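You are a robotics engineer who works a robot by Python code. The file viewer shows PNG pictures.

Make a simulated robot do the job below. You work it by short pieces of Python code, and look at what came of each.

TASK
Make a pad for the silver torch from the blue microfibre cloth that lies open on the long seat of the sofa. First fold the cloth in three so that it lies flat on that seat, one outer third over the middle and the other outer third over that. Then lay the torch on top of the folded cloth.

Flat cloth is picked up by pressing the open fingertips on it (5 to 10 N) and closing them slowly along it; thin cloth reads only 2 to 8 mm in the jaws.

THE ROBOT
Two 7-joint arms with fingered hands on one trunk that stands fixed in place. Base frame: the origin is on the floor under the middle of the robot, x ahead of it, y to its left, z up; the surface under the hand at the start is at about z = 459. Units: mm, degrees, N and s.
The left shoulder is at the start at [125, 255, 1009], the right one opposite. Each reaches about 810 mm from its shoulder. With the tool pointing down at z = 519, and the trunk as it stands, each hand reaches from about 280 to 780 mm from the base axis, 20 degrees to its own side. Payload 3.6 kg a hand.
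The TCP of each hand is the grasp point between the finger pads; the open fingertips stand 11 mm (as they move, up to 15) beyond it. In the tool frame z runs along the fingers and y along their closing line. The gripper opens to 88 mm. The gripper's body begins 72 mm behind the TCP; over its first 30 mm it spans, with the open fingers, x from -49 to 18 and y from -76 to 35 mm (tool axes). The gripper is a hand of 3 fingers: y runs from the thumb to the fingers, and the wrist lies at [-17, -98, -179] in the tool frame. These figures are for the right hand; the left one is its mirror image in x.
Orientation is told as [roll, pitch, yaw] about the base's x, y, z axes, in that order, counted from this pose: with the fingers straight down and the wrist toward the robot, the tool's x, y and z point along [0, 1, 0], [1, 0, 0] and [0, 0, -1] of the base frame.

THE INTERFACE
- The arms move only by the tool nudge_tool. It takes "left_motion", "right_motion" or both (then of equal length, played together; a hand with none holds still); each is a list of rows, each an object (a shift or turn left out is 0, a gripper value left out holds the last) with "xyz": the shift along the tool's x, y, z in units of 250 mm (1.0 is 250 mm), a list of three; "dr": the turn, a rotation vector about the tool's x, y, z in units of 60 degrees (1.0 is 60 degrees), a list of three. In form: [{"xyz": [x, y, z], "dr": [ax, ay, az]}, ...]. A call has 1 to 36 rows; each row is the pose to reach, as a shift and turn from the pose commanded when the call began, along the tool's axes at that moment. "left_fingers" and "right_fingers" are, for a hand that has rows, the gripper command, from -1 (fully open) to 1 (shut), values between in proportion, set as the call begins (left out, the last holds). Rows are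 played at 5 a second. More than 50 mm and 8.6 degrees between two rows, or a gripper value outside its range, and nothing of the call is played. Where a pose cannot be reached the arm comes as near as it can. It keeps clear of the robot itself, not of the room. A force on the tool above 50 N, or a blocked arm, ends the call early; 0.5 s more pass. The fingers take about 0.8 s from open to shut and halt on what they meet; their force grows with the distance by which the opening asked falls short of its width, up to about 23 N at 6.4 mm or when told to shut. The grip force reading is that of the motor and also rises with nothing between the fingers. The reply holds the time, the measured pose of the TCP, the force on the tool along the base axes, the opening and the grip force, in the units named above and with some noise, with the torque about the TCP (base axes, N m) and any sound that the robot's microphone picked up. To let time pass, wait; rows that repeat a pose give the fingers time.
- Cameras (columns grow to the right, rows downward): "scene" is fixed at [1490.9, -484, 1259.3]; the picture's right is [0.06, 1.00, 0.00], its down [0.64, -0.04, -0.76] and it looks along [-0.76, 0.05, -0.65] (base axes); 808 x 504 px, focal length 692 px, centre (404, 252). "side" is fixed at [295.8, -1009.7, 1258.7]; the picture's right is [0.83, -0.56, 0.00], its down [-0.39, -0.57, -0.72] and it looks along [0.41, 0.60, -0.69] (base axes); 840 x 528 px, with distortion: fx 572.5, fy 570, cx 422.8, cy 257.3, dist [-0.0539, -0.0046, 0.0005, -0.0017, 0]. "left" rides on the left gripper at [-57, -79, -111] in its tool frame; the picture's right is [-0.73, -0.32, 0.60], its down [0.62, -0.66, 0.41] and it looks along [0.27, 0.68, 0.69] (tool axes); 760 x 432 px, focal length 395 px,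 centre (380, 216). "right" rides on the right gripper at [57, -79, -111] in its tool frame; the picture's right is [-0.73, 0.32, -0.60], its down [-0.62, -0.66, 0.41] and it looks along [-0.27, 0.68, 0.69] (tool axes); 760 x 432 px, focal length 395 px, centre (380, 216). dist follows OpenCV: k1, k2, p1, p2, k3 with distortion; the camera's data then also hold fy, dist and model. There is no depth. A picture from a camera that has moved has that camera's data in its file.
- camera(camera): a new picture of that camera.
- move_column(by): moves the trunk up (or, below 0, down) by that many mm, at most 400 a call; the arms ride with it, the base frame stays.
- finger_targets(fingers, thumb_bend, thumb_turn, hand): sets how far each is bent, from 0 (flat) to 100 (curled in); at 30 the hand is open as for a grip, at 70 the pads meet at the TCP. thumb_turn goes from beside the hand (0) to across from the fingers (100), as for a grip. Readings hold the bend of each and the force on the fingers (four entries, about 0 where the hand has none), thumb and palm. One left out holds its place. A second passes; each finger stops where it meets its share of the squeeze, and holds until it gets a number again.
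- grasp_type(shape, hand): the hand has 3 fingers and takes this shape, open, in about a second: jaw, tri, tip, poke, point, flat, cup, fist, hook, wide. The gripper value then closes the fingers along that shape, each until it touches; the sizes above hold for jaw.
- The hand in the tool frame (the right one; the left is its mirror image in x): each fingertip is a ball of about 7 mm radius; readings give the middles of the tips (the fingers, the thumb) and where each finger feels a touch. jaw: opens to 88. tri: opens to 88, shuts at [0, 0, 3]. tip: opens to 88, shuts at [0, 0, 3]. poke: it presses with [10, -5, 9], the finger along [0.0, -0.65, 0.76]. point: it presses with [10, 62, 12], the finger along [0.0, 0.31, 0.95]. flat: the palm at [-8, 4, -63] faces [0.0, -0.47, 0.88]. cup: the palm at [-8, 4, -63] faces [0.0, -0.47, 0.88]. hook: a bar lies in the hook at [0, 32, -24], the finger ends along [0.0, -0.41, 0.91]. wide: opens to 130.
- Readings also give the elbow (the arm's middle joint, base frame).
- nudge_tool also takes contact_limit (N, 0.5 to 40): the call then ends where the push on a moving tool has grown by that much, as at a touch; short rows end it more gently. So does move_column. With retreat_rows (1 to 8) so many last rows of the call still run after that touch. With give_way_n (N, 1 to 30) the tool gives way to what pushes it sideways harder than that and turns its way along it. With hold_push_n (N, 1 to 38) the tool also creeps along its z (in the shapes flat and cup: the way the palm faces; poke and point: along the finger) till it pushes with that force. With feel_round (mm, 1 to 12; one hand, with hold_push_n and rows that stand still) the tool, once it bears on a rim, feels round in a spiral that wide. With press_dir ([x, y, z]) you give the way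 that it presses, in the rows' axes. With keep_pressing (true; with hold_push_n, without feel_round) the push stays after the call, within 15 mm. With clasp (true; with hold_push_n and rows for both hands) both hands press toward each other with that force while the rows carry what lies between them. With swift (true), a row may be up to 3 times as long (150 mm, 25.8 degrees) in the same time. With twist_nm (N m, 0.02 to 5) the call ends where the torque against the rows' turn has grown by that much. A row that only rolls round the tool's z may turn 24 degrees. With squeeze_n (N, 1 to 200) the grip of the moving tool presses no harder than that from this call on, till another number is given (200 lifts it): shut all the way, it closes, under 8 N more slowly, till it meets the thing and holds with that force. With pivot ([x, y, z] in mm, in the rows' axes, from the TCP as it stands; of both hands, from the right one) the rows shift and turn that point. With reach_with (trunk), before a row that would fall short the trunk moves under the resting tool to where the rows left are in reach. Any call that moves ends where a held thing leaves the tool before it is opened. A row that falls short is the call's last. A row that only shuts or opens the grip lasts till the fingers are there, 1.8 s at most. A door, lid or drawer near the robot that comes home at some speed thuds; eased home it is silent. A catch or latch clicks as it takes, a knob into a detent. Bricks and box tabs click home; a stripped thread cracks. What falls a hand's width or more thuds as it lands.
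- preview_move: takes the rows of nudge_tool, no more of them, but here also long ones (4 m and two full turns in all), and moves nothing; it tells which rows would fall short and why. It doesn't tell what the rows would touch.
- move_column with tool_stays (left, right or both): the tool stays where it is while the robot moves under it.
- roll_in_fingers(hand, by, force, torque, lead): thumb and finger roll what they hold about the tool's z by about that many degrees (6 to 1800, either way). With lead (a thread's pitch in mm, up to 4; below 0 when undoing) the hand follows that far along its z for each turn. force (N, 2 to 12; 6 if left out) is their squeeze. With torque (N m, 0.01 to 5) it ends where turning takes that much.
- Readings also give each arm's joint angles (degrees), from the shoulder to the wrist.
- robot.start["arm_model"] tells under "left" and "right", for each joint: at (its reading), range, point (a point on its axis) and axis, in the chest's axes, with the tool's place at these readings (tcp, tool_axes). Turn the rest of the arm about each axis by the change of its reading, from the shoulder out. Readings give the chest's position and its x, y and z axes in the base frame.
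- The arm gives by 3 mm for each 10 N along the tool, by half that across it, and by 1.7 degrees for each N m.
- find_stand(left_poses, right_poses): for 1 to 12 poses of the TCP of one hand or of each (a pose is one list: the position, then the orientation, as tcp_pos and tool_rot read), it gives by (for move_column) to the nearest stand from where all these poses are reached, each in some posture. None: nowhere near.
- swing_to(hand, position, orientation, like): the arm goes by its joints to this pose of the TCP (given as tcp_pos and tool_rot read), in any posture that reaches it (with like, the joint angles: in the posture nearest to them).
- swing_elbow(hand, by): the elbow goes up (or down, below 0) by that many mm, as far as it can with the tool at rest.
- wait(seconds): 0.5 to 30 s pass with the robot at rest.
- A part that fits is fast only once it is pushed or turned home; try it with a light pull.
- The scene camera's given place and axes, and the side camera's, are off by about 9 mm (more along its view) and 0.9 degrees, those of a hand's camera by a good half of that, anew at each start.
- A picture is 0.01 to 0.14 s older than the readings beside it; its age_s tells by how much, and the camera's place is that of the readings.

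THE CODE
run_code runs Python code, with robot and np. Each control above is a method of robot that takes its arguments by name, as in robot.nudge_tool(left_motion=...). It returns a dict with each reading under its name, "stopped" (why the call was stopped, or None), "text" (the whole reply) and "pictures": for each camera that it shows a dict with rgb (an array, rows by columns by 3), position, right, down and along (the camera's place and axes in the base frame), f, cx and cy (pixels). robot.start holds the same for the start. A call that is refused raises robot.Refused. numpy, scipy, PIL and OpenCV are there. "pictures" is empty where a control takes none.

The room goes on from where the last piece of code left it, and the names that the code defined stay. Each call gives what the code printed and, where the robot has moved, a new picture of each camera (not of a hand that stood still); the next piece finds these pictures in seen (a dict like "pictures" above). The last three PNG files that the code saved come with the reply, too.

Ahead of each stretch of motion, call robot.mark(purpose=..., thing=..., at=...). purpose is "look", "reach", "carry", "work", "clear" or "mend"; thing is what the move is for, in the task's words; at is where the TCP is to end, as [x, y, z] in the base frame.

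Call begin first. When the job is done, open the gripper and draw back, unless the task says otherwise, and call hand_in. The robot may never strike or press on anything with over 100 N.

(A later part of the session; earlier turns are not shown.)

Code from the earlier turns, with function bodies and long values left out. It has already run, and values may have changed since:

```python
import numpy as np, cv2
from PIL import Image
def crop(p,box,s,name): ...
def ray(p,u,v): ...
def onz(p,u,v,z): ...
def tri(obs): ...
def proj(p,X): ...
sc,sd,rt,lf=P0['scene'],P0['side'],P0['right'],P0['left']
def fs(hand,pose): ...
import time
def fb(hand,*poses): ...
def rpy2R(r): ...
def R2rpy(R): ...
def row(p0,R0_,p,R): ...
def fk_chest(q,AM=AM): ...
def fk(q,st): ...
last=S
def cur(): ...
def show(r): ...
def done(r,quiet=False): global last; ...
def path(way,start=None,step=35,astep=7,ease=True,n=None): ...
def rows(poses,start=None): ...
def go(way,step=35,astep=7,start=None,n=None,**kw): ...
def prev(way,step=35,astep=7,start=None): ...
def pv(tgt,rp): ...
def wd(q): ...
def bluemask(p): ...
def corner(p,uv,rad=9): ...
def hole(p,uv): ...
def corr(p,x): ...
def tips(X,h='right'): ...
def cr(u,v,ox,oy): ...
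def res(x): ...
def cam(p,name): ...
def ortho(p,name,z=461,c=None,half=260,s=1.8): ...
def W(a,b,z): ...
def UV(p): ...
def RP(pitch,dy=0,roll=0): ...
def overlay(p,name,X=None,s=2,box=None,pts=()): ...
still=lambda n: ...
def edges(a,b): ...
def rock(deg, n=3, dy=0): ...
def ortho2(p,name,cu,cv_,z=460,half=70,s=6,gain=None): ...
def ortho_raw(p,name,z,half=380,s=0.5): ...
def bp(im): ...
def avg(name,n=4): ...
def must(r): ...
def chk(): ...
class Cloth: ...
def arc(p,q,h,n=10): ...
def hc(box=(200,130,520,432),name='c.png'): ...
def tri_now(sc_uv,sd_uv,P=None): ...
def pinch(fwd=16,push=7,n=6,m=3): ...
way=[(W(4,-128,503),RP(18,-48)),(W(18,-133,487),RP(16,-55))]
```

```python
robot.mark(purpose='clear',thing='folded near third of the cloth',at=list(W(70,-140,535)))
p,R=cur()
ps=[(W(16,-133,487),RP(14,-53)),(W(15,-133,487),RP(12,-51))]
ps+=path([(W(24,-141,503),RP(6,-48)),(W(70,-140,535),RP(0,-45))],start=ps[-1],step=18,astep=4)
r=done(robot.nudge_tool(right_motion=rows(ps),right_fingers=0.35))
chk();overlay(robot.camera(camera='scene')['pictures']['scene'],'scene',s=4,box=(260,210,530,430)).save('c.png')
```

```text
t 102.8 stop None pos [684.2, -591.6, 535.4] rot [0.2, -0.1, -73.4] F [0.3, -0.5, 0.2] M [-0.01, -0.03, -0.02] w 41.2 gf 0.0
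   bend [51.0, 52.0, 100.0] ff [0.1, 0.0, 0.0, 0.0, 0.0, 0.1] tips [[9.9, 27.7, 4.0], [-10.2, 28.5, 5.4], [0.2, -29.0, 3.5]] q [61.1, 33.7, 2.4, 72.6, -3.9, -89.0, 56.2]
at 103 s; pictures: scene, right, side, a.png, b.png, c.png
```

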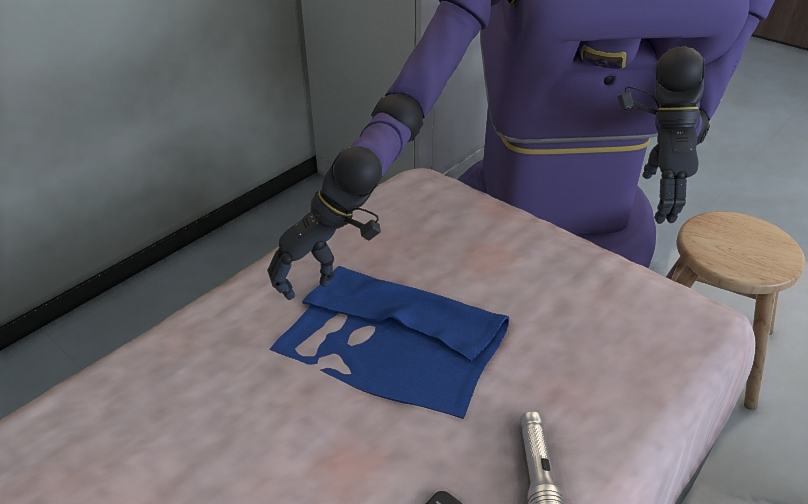

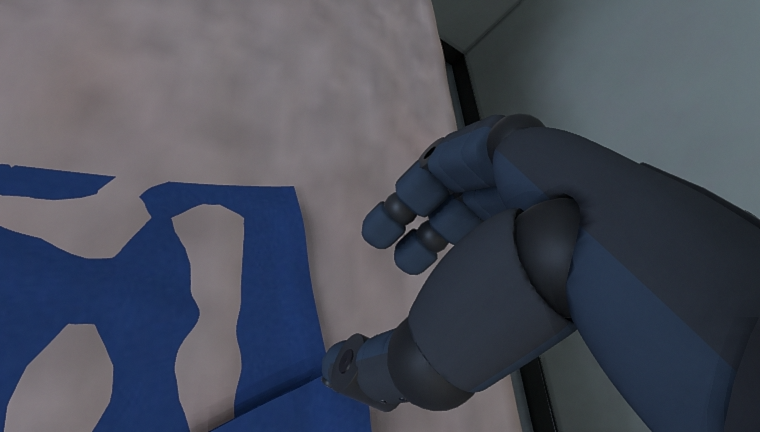

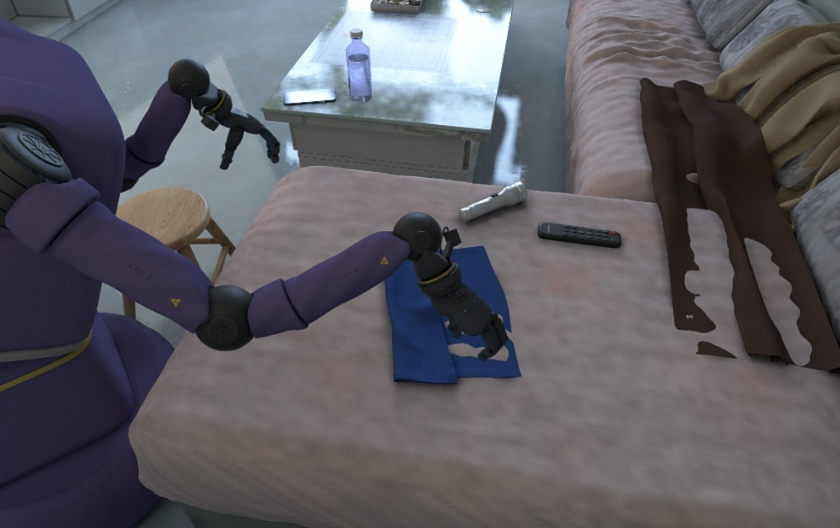

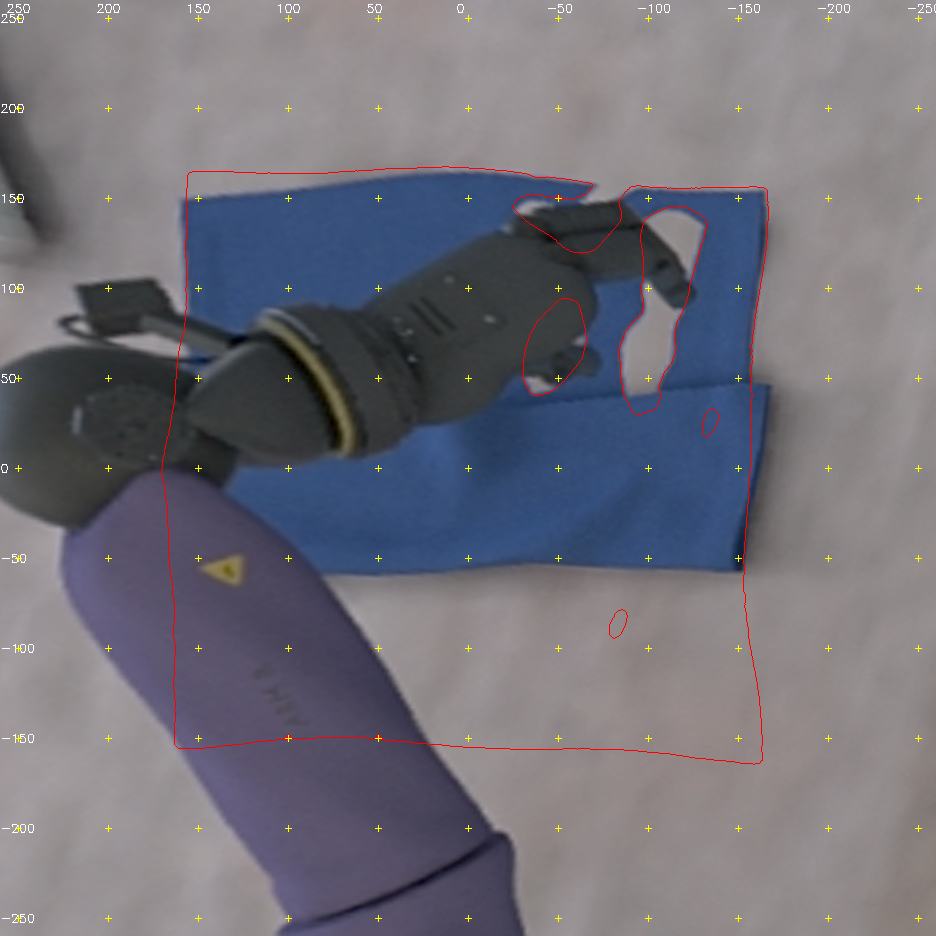

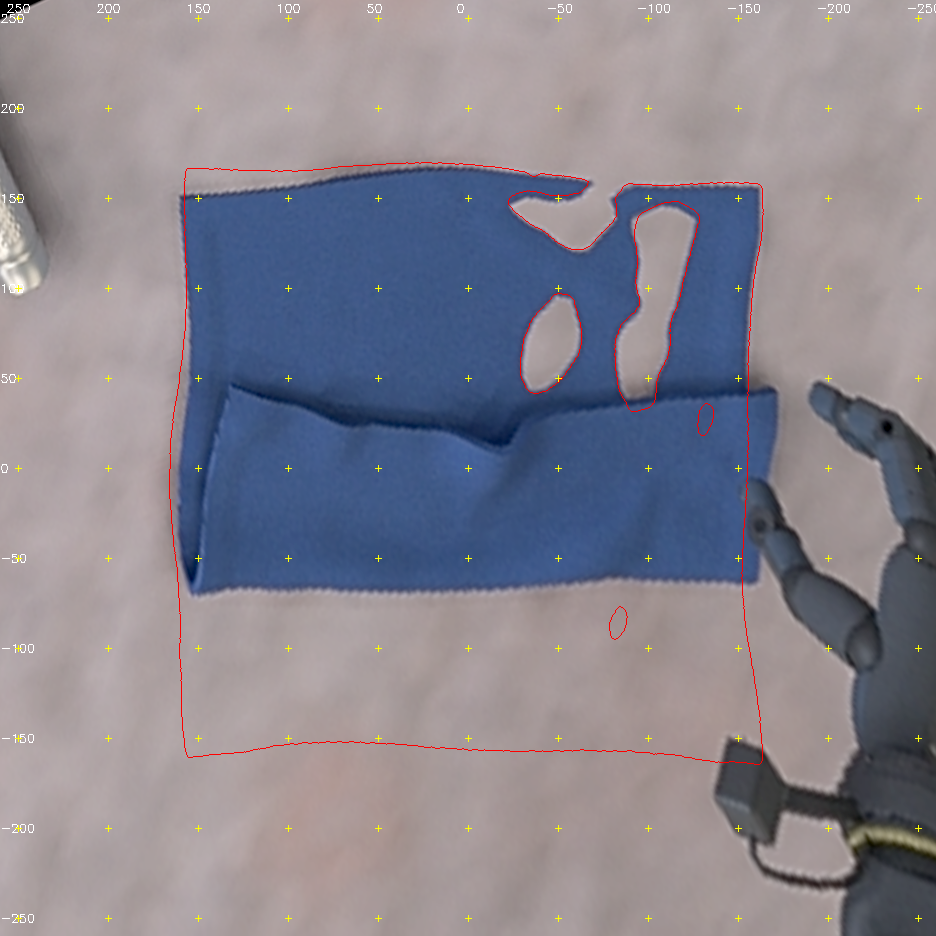

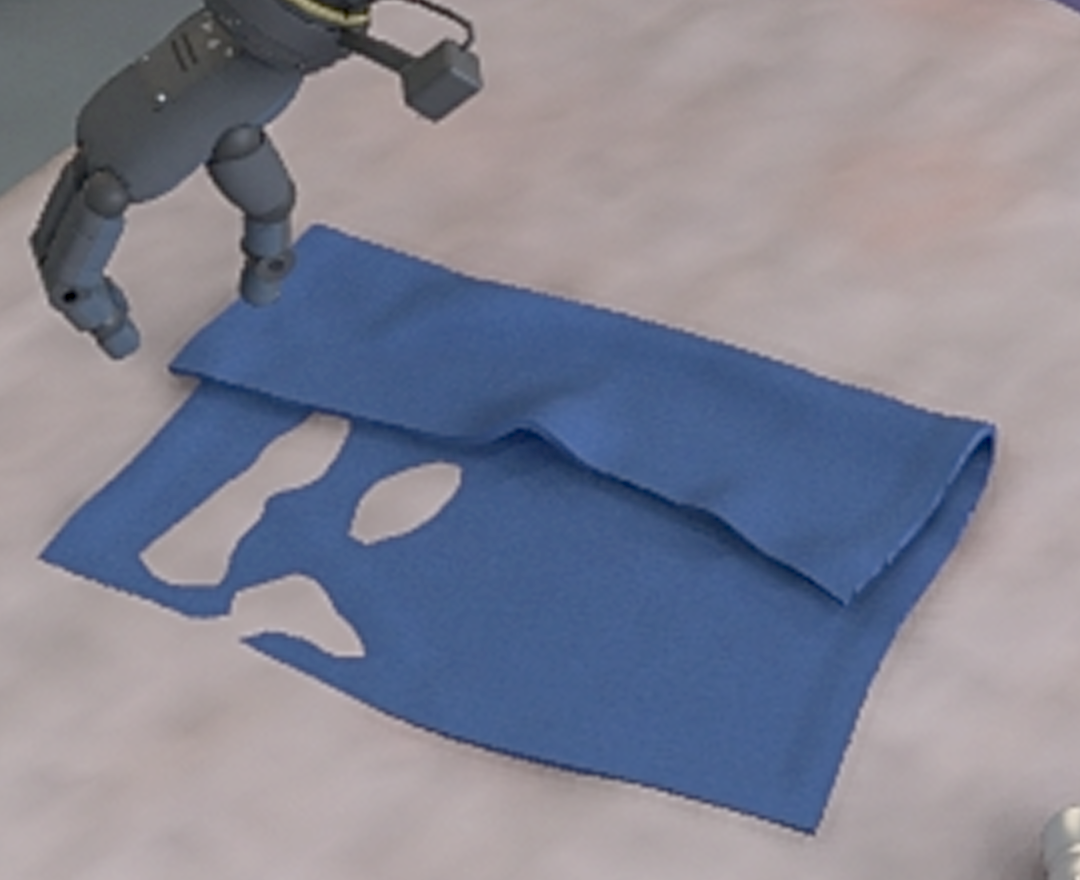

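```python
robot.mark(purpose='reach',thing='far right corner of the cloth',at=list(W(120,-142,472)))
way=[(W(105,-142,505),RP(0,-22)),(W(119,-142,484),RP(0,-12))]
prev(way+[(W(119,-142,468),RP(0,-12))])
r=go(way,step=20,astep=6,right_fingers=0.4)
ps=path([(W(119,-142,472.5),RP(0,-12))],n=3);ps+=[ps[-1]]*3
r=done(robot.nudge_tool(right_motion=rows(ps),hold_push_n=8))
print(UV(tips(last)),r.get('right_touch'))
pB=hc((150,130,520,432))
```

```text
every row is in reach
right fingertips at the last pose, as now bent (base frame): [[756.0, -626.0, 464.0], [743.0, -642.0, 464.0], [706.0, -597.0, 466.0]]
t 105.1 stop None pos [729.8, -617.2, 484.1] rot [0.0, 0.1, -40.5] F [0.6, -0.3, 0.5] M [0.01, 0.01, 0.01] w 38.6 gf 0.0
   bend [52.0, 53.0, 100.0] ff [0.0, 0.0, 0.0, 0.0, 0.1, 0.0] tips [[9.2, 26.5, 2.3], [-9.9, 26.9, 2.3], [0.7, -28.5, 3.0]] q [67.0, 36.9, -0.3, 49.6, 15.9, -58.9, 20.9]
t 106.5 stop None pos [728.7, -618.5, 471.0] rot [0.2, -0.1, -40.6] F [-0.7, 0.1, 8.8] M [-0.11, -0.14, 0.0] w 38.8 gf 0.1
   bend [53.0, 52.0, 100.0] ff [3.6, 3.6, 0.2, 0.1, 1.4, 0.0] tips [[9.7, 25.8, 2.8], [-9.6, 25.8, 3.6], [0.7, -28.5, 3.0]] q [67.2, 36.3, -0.4, 46.8, 15.6, -56.0, 20.7]
[[ 147.9 -139.2  468.3]
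 [ 143.9 -158.1  467.4]
 [  93.  -136.6  468. ]] [[10.0, 28.5, 11.5], [-10.1, 27.1, 12.4], [4.4, -31.9, 12.3]]
at 107 s; pictures: scene, right, side, c.png
```

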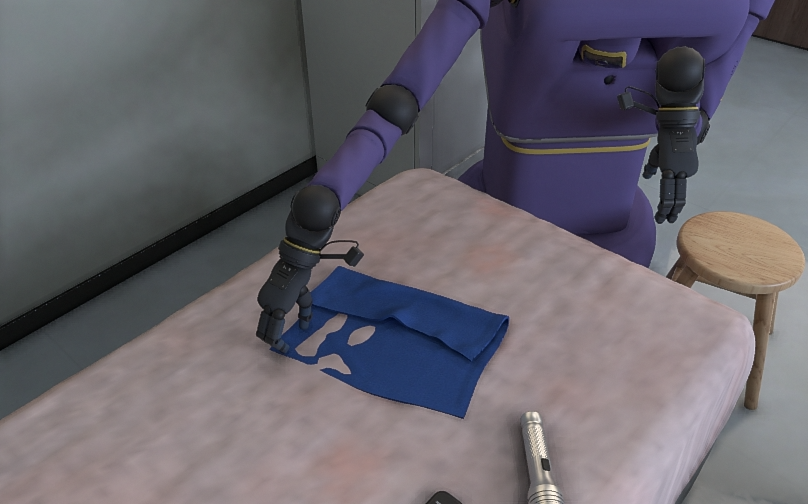

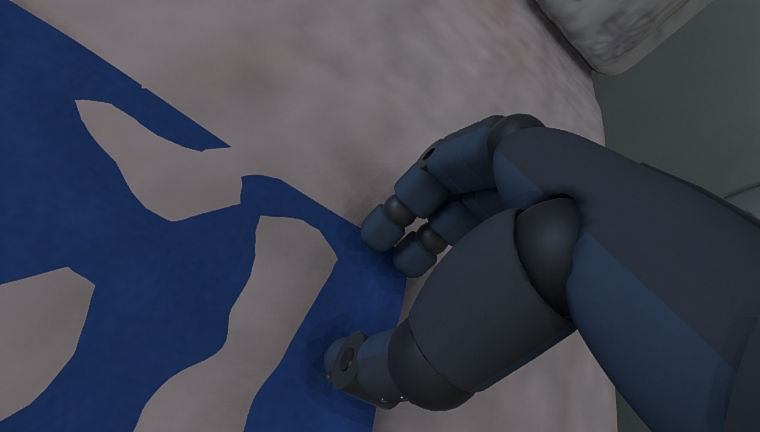

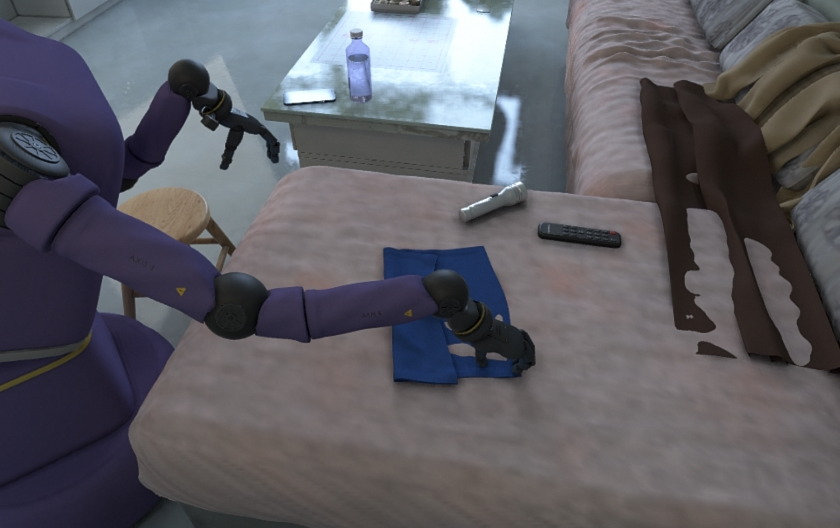

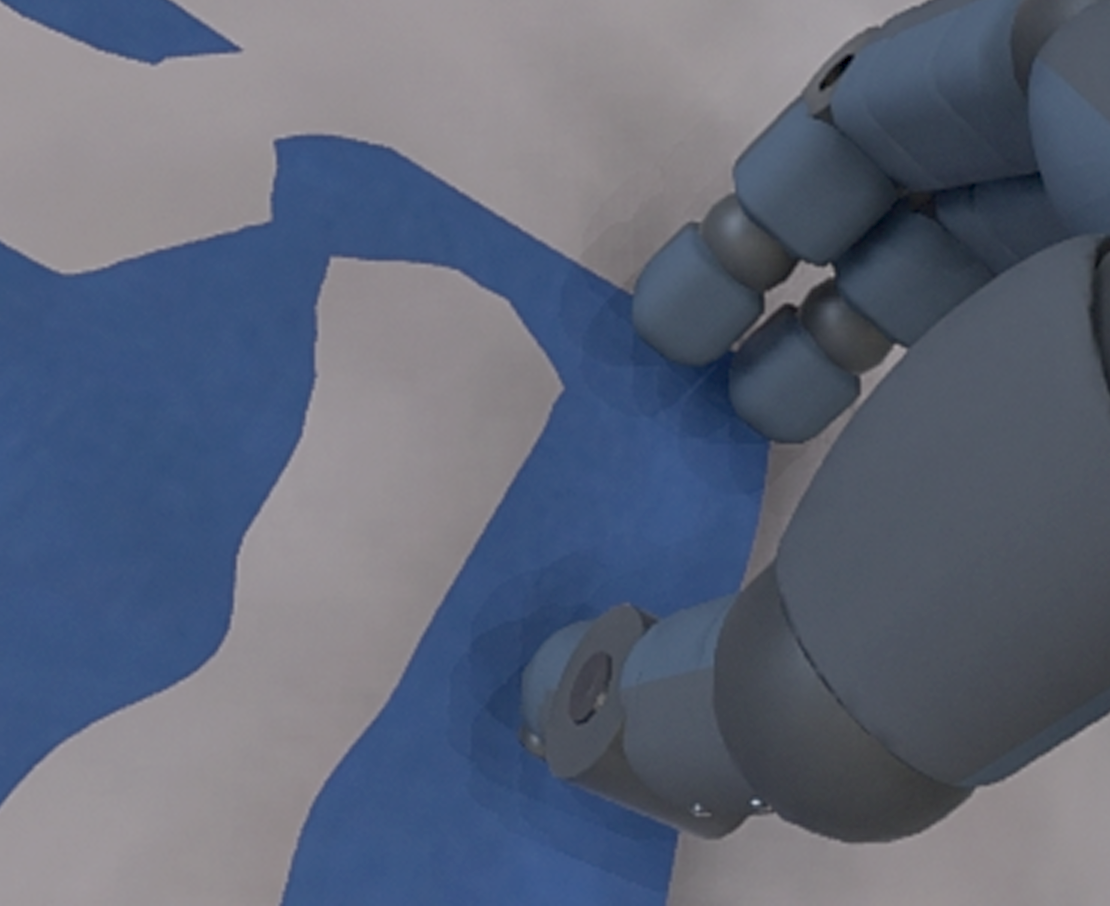

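```python
t=time.time()
for sh in [0.3,0.1,0.03]:
    c=Cloth(shear=sh,Lb=12);c.x[...,2]+=np.random.rand(17,17)*0.2;c.rest(0.1);x0=c.x.copy();c.carry((3,15),[c.x[3,15]+[-18,0,0]],speed=40,hold=0.1)
    print(sh,(c.x-x0)[16,::-4,0])
e1=np.array([np.sin(np.radians(16.8)),np.cos(np.radians(16.8))]);e2=np.array([e1[1],-e1[0]]);Oq=np.array([-405.,-110.])
def SE(q): q=np.asarray(q)[...,:2]-Oq;return np.stack([q@e1,q@e2],-1)
print('seat edge check',SE([-262,380]),SE([-378,-3]),SE([-370,-203]),SE([213,-378]))
for k,q in dict(A=(-163,-162),B=(-155,157),C=(165,157),D=(157,-163),Lm=(0,165),h1=(-85,-83),bad=(15,11),Apinch=(-110,-85)).items(): print(k,SE(q))
def folded(sh):
    c=Cloth(n=19,shear=sh,Lb=12)
    for i in range(6): c.x[i,:,0]=2*c.x[6,0,0]-c.x[i,:,0];c.x[i,:,2]=6
    c.x[...,2]+=np.random.rand(19,19)*0.5;c.rest(0.4);return c
def draw2(c):
    im=c.draw(S=0.62,half=400);S_=0.62
    px=lambda q:(int((400-q[1])*S_),int((400-q[0])*S_))
    cv2.line(im,px(Oq+e1*-100+e2*15),px(Oq+e1*700+e2*15),(0,0,0),2)
    cv2.line(im,px(Oq+e1*16+e2*226),px(Oq+e1*600+e2*(226+0.44*584)),(0,150,0),1)
    return im
ims=[]
for j,pts in [(9,[(-110,15),(-170,65),(-225,150)]),(12,[(-110,85),(-165,140),(-205,200)]),(14,[(-200,240)])]:
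    c=folded(0.1);c.carry((6,j),[(*q,14) for q in pts],speed=150);c.rest(0.3);ims.append(draw2(c));print(SE(c.x[[18,18,6,6],[0,18,0,18]]))
Image.fromarray(np.hstack(ims)).save('a.png');print(time.time()-t)
```

```text
0.3 [-17.5 -12.8  -7.4  -3.    0.4]
0.1 [-16.2  -9.1  -2.2  -0.1   0.1]
0.03 [-16.1  -4.3  -0.   -0.   -0. ]
seat edge check [510.4  -4.7] [110.2  -5.1] [-78.9  60.4] [-77.9 669.1]
A [ 20.2 246.7]
B [327.9 162.2]
C [420.4 468.5]
D [111.7 553.3]
Lm [380.3 308.2]
h1 [118.3 298.5]
bad [237.2 367.1]
Apinch [109.2 275.2]
[[ 93.2 276. ]
 [403.9 347.5]
 [144.7  69.7]
 [410.3 211.2]]
[[152.6 346.1]
 [469.7 317.3]
 [143.3 133.8]
 [457.4 105.6]]
[[205.7 378.5]
 [511.4 284.7]
 [153.9 172.1]
 [459.2  77.7]]
16.58895492553711
at 107 s; pictures: a.png
```

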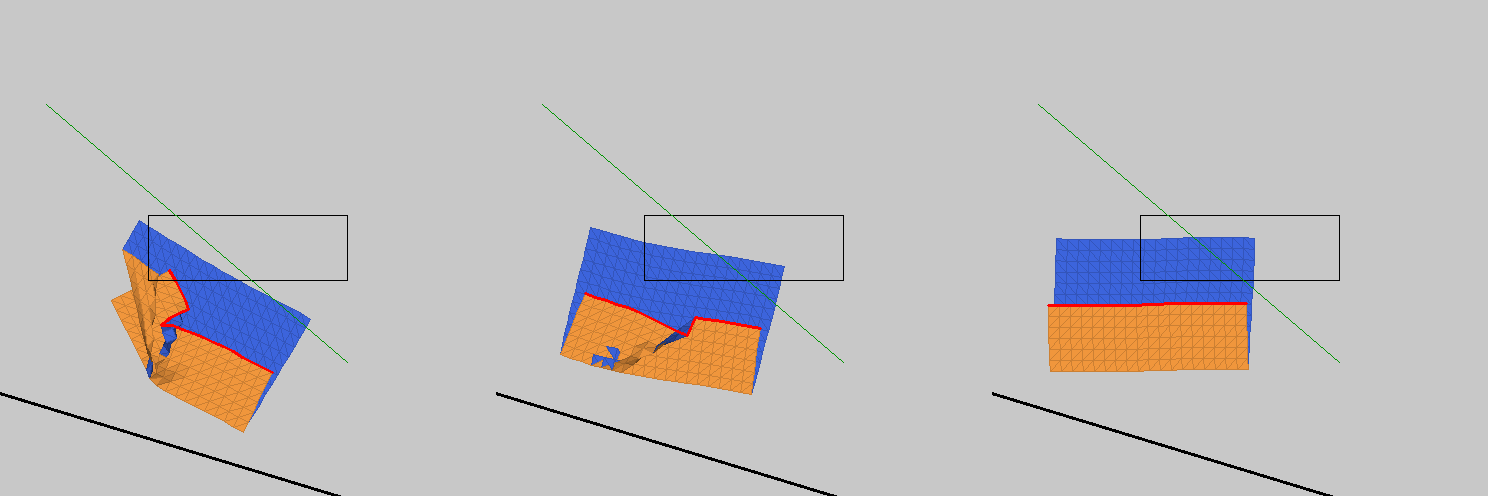

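```python
class Pad(Cloth):
    def step(s,pins=None):
        Cloth.step(s,pins)
        f=s.x[:6];b=s.x[12:6:-1];d=(b+[0,0,4]-f);m=np.linalg.norm(d,axis=-1,keepdims=True)+1e-9
        d=d*np.minimum(1,0.15/m)*0.5;s.x[:6]+=d;s.x[12:6:-1]-=d*[1,1,0.5]
def folded(sh,mu=0.6):
    c=Pad(n=19,shear=sh,Lb=12,mu=mu)
    for i in range(6): c.x[i,:,0]=2*c.x[6,0,0]-c.x[i,:,0];c.x[i,:,2]=5
    c.x[...,2]+=np.random.rand(19,19)*1.0;c.rest(0.3);return c
ims=[];t=time.time()
for j,pts in [(12,[(-228,190)]),(13,[(-225,205)]),(13,[(-140,120),(-228,210)]),(14,[(-222,225)]),(11,[(-140,70),(-235,150)]),(14,[(-130,130),(-215,240)])]:
    c=folded(0.1);c.carry((6,j),[(*q,10) for q in pts],speed=120);c.rest(0.3);ims.append(draw2(c));print(j,SE(c.x[[18,18,6,6],[0,18,0,18]]).ravel(),c.x[...,2].max())
Image.fromarray(np.vstack([np.hstack(ims[:3]),np.hstack(ims[3:])])).save('a.png');print(time.time()-t)
```

```text
12 [165.9 344.6 478.2 278.3 128.6 134.9 441.9  68.1] 0.0749999985643288
13 [188.7 363.7 492.9 266.4 132.  158.5 436.9  60.4] 0.07499998934378593
13 [182.9 353.5 490.3 266.9 133.4 146.4 441.5  59.1] 0.07499997957132866
14 [209.5 376.9 506.7 259.3 140.  175.7 437.3  57.5] 0.07499999911744032
11 [124.6 332.6 441.3 293.5 103.2 120.5 421.2  81.2] 0.07499999693213294
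14 [201.3 364.5 507.4 272.3 149.  158.1 455.2  65.3] 0.07499999556712729
28.30891251564026
at 107 s; pictures: a.png
```

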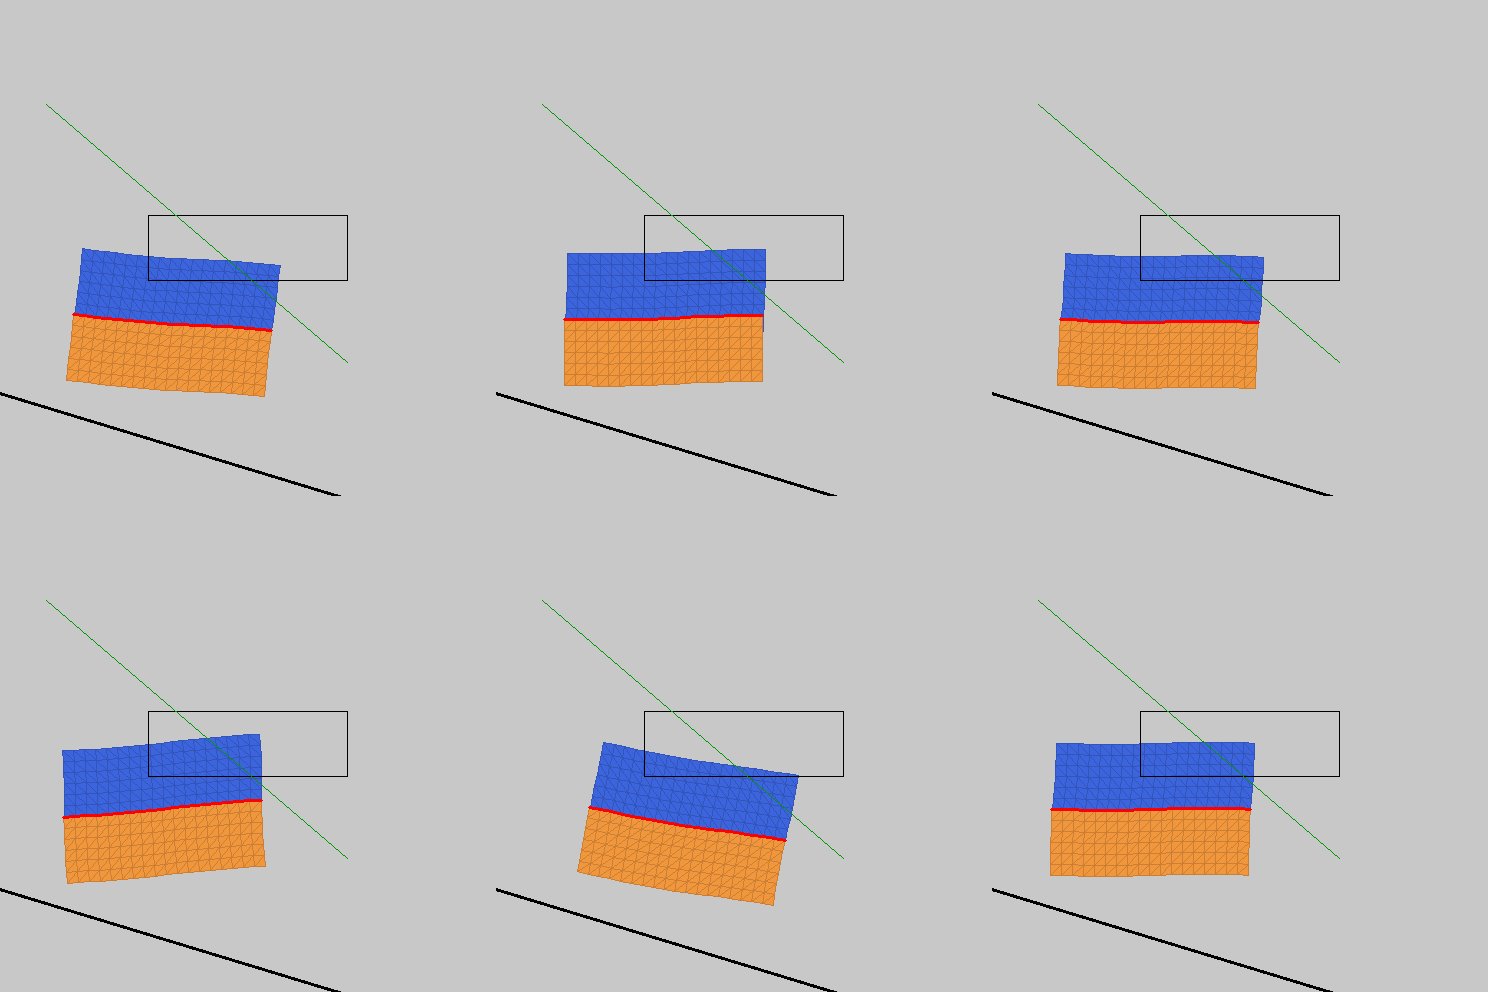

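```python
robot.mark(purpose='reach',thing='fold of the cloth, to draw it nearer where its far edge can be pinched',at=list(W(-47,35,476)))
way=[(W(108,-135,500),RP(0,-11)),(W(30,-50,522),RP(-2,-6)),(W(-48,35,497),RP(-4,0))]
ps=path(way,step=28);n=len(ps)
pl=np.array(last['left_tcp_pos'],float);Rl=rpy2R(last['left_tool_rot'])
pls=path([(np.array([540,200,660.]),rpy2R([0,0,0]))],start=(pl,Rl),n=n)
rl=rows(pls,(pl,Rl))
print(robot.preview_move(right_motion=rows(ps),left_motion=rl)['text'])
p0,R0_=cur()
for q,R in [(W(-235,185,482),RP(0,10)),(W(-33,263,470),RP(0,45)),(W(-33,263,470),RP(0,10)),(W(-182,282,485),RP(-15,-35)),(W(-182,282,485),RP(-15,55)),(W(-75,10,470),RP(0,-20))]: print(pv(q,R)[:200])
```

```text
left hand would fall short: row 2, 3, 4, 5, 6, 7, 8, 9, 10, 11, 12 (row 2: the arm would meet the robot's body; short by 18.0 mm and 1.0 degrees; another posture of the arm reaches the last pose; with reach_with the robot looks for a place from which the rows are in reach)
left fingertips at the last pose, as now bent (base frame): [[589.0, 191.0, 659.0], [589.0, 211.0, 659.0], [487.0, 201.0, 661.0]]
right fingertips at the last pose, as now bent (base frame): [[692.0, -383.0, 491.0], [682.0, -401.0, 491.0], [640.0, -367.0, 488.0]]
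every row is in reach
every row is in reach
every row is in reach
right hand would fall short: row 1 (row 1: the arm would meet the other arm; short by 72.0 mm and 3.0 degrees; no clear posture reaches the last pose from here; it does with the tool turned by [27.0, 
every row is in reach
every row is in reach
at 107 s; pictures: scene, side
```

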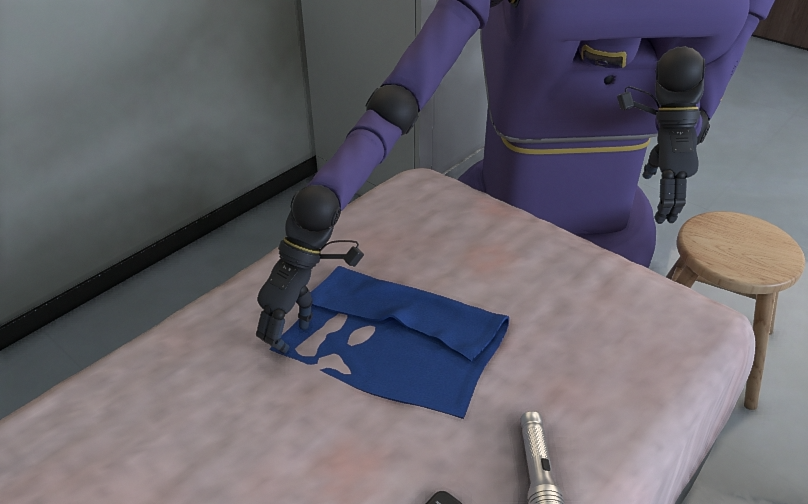

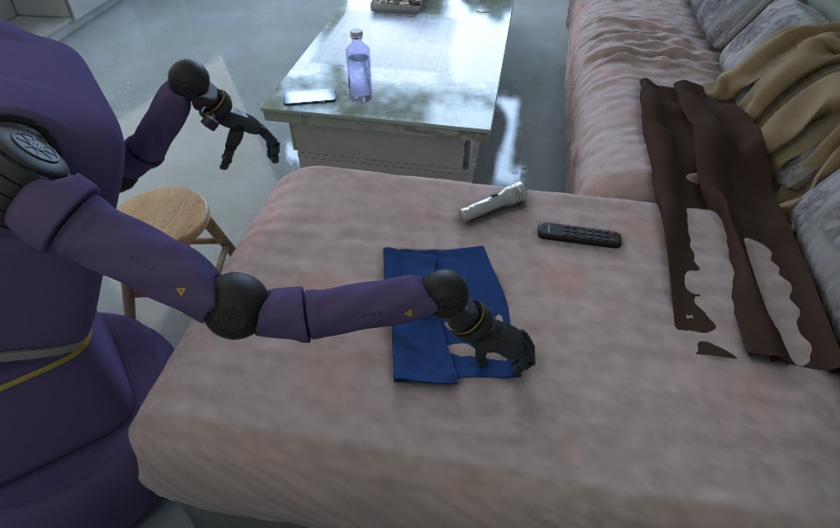

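```python
for wl in [[(np.array([620,90,620.]),rpy2R([0,0,0])),(np.array([620,220,640.]),rpy2R([0,-10,0]))],
           [(np.array([640,200,620.]),rpy2R([0,-5,0]))],
           [(np.array([600,10,600.]),rpy2R([0,3,0])),(np.array([640,100,620.]),rpy2R([0,-5,0])),(np.array([630,220,630.]),rpy2R([0,-10,0]))],
           [(np.array([680,180,640.]),rpy2R([0,-15,0]))]]:
    rl=rows(path(wl,start=(pl,Rl),n=n),(pl,Rl))
    print(robot.preview_move(right_motion=rows(ps),left_motion=rl)['text'].split('\n')[0][:230])
print('table corner',onz(cam(sd,'side'),262,112,430),onz(cam(sd,'side'),490,133,430),'bottle',onz(cam(sd,'side'),360,97,430))
```

```text
every row is in reach
every row is in reach
every row is in reach
every row is in reach
table corner [756.2 456.1 430. ] [1222.2   -0.4  430. ] bottle [1031.7  373.2  430. ]
at 107 s; pictures: scene, side
```

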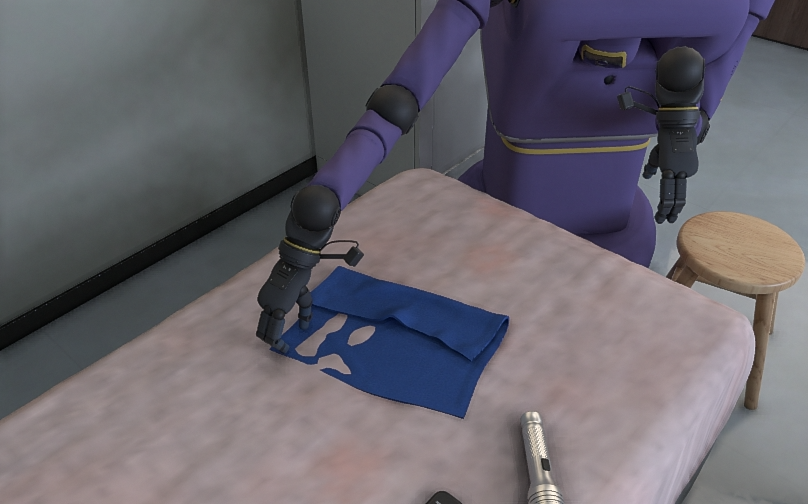

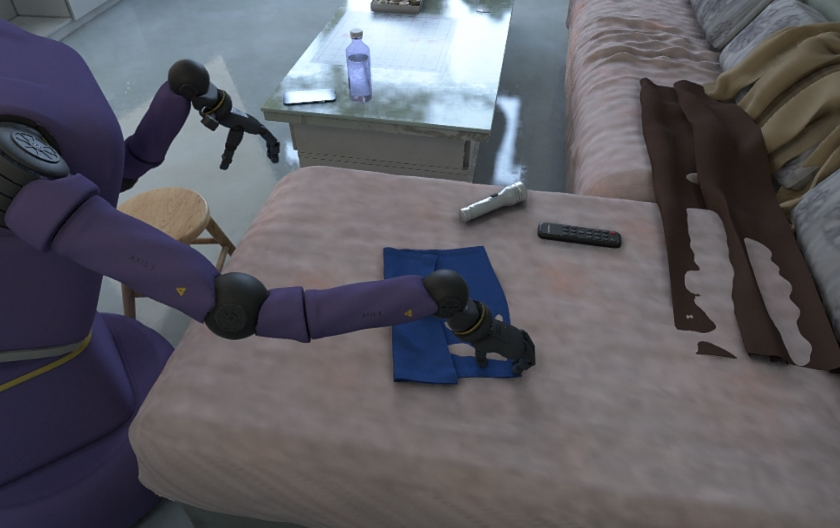

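```python
rl=rows(path([(np.array([640,200,620.]),rpy2R([0,-5,0]))],start=(pl,Rl),n=n),(pl,Rl))
r=done(robot.nudge_tool(right_motion=rows(ps),left_motion=rl,right_fingers=0.55))
print(r['left_tcp_pos'],r['left_elbow'],UV(tips(last)))
chk();pB=robot.camera(camera='right')['pictures']['right']
Image.fromarray(ortho2(pB,'right',-20,60,z=466,half=100,s=4.5)).save('c.png')
```

```text
t 107.4 stop stopped in row 3 (right hand): the held thing left the tool; the commanded pose is now the measured one pos [726.0, -613.2, 477.0] rot [-0.1, 0.1, -40.1] F [-0.2, -0.1, 0.5] M [0.0, -0.02, -0.02] w 15.8 gf 20.3
   bend [70.0, 78.0, 100.0] ff [0.0, 0.0, 0.0, 0.0, 0.1, 0.0] tips [[9.7, 9.9, -0.2], [-9.6, 9.9, 0.0], [0.8, -0.4, -2.6]] q [65.2, 36.7, 0.0, 51.3, 16.0, -58.7, 21.2]
[568.2, 4.8, 595.8] [327.4, 141.4, 584.0] [[ 127.4 -132.4  477.2]
 [ 123.5 -151.3  477. ]
 [ 115.6 -139.   479.6]]
at 108 s; pictures: scene, right, left, side, a.png, b.png, c.png
```

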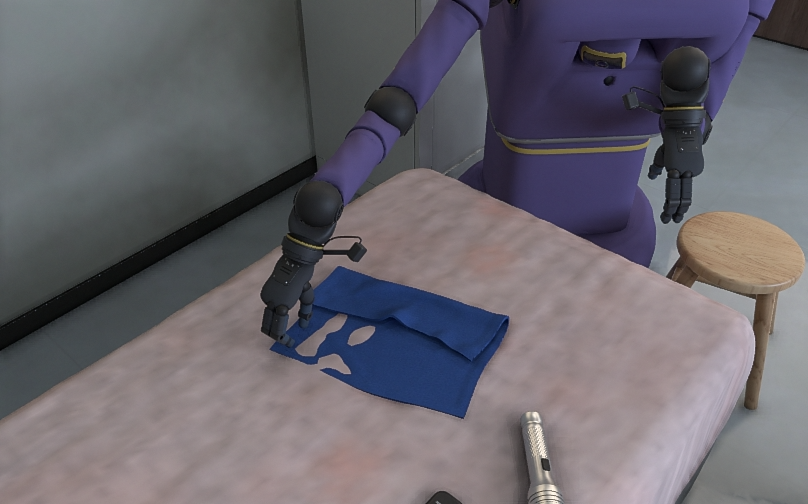

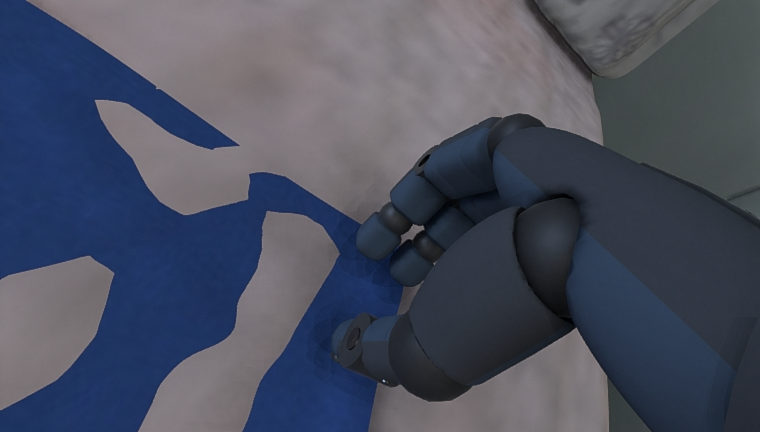

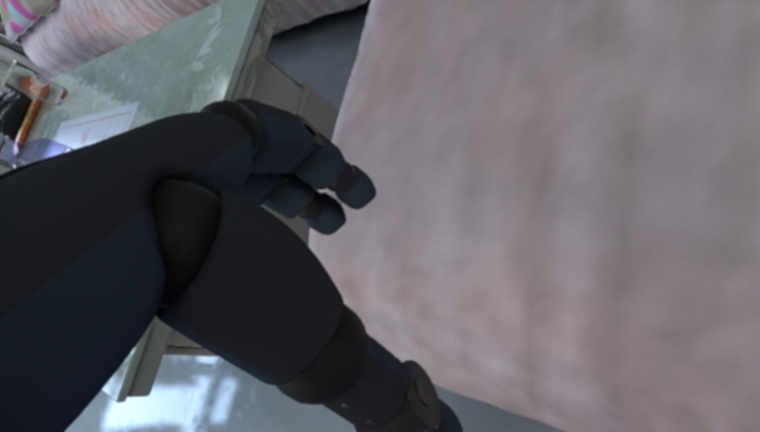

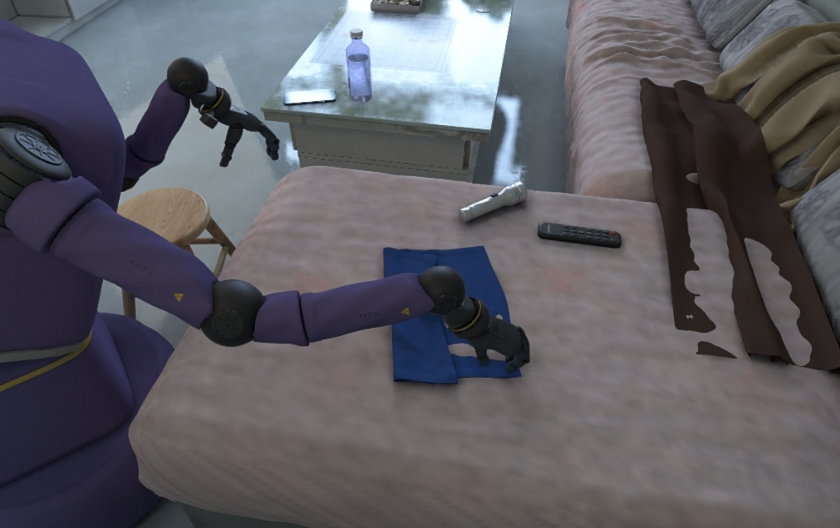

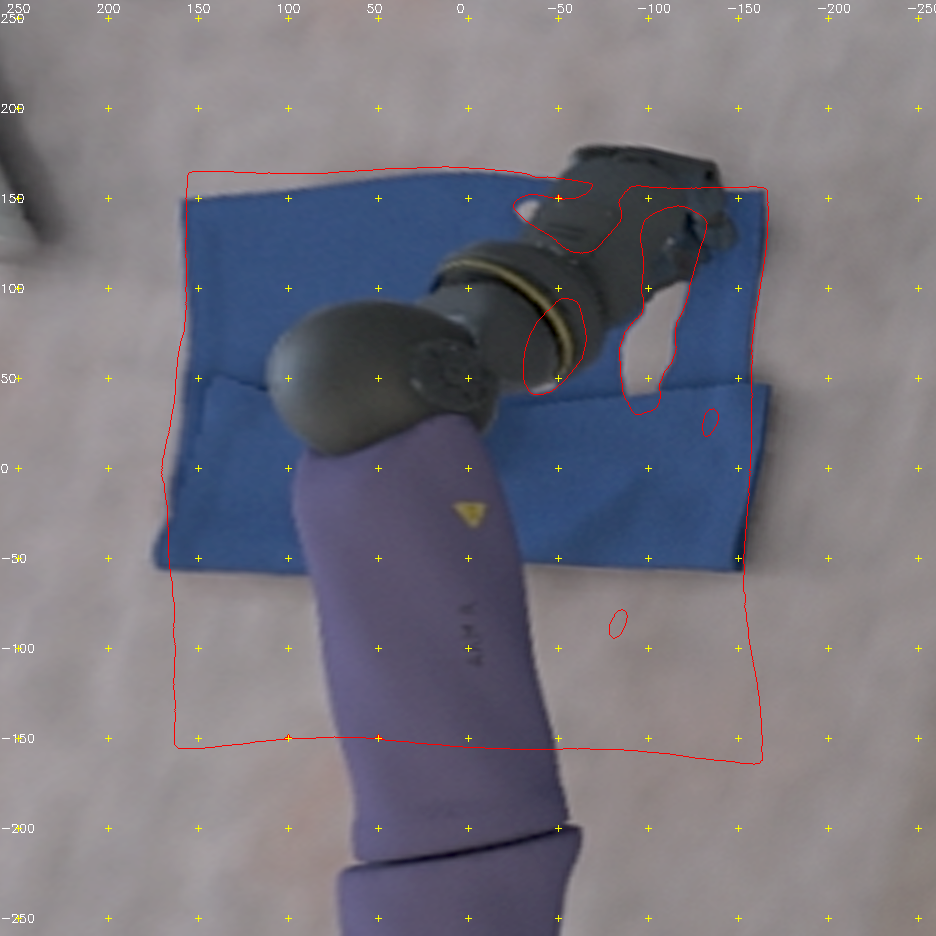

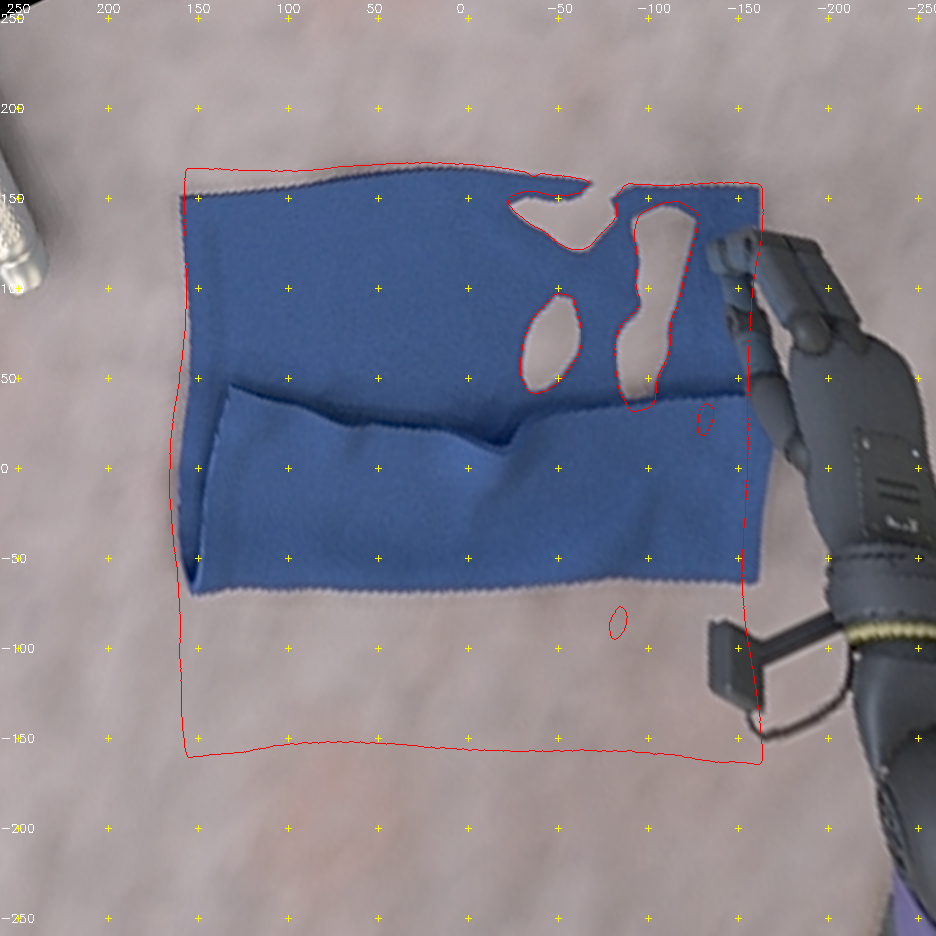

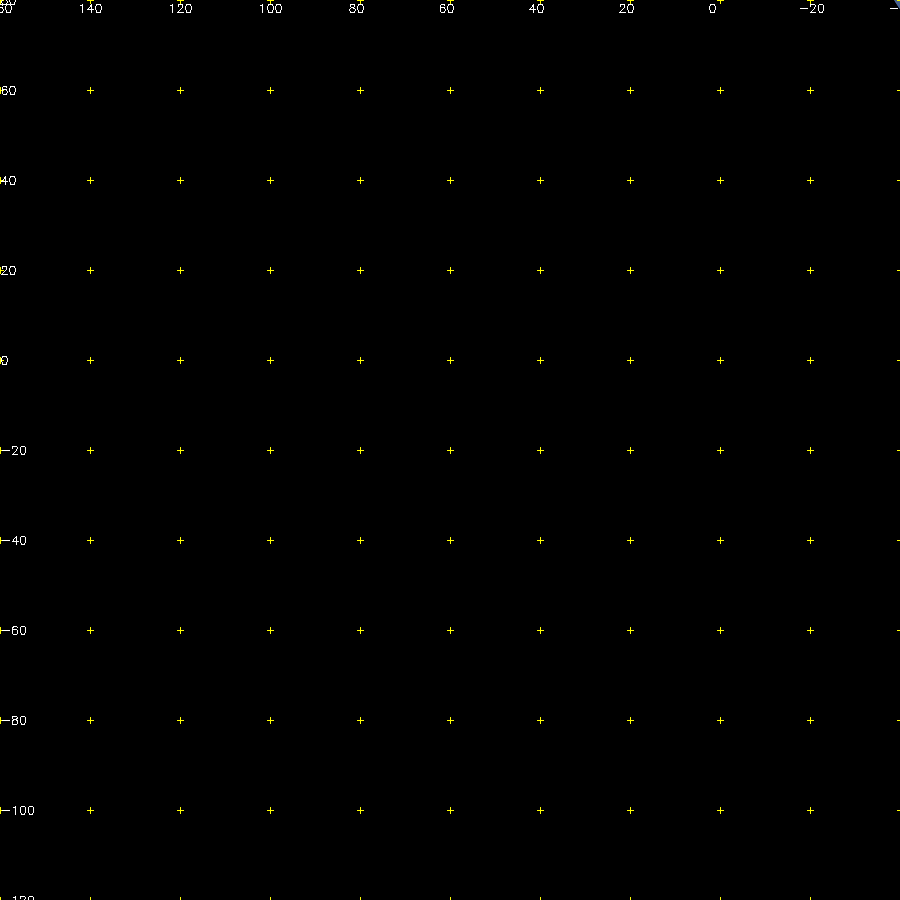

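```python
last=robot.camera(camera='right') if False else last
ps=path([(W(100,-127,503),RP(0,-11))]+way[1:],step=28);n=len(ps)
pl=np.array(last['left_tcp_pos'],float);Rl=rpy2R(last['left_tool_rot'])
rl=rows(path([(np.array([640,200,620.]),rpy2R([0,-5,0]))],start=(pl,Rl),n=n),(pl,Rl))
r=done(robot.nudge_tool(right_motion=rows(ps),left_motion=rl,right_fingers=0.55))
print(r['left_tcp_pos'],r['left_elbow'],UV(tips(last)))
pB=robot.camera(camera='right')['pictures']['right']
Image.fromarray(ortho2(pB,'right',-20,60,z=466,half=100,s=4.5)).save('c.png')
```

```text
t 111.7 stop None pos [663.0, -383.1, 497.1] rot [0.1, -3.8, -28.6] F [-0.9, -0.1, -0.6] M [-0.01, -0.01, 0.0] w 28.2 gf 0.0
   bend [57.0, 57.0, 100.0] ff [0.0, 0.1, 0.1, 0.0, 0.1, 0.0] tips [[10.0, 22.3, 3.7], [-9.7, 22.7, 4.5], [0.0, -22.6, 1.6]] q [39.9, 27.3, -5.8, 106.1, 4.2, -81.0, 38.8]
[640.2, 198.8, 618.7] [359.0, 360.1, 602.3] [[-26.9  42.2 494.9]
 [-26.4  22.5 494.1]
 [-71.8  32.3 494. ]]
at 112 s; pictures: scene, right, left, side, c.png
```

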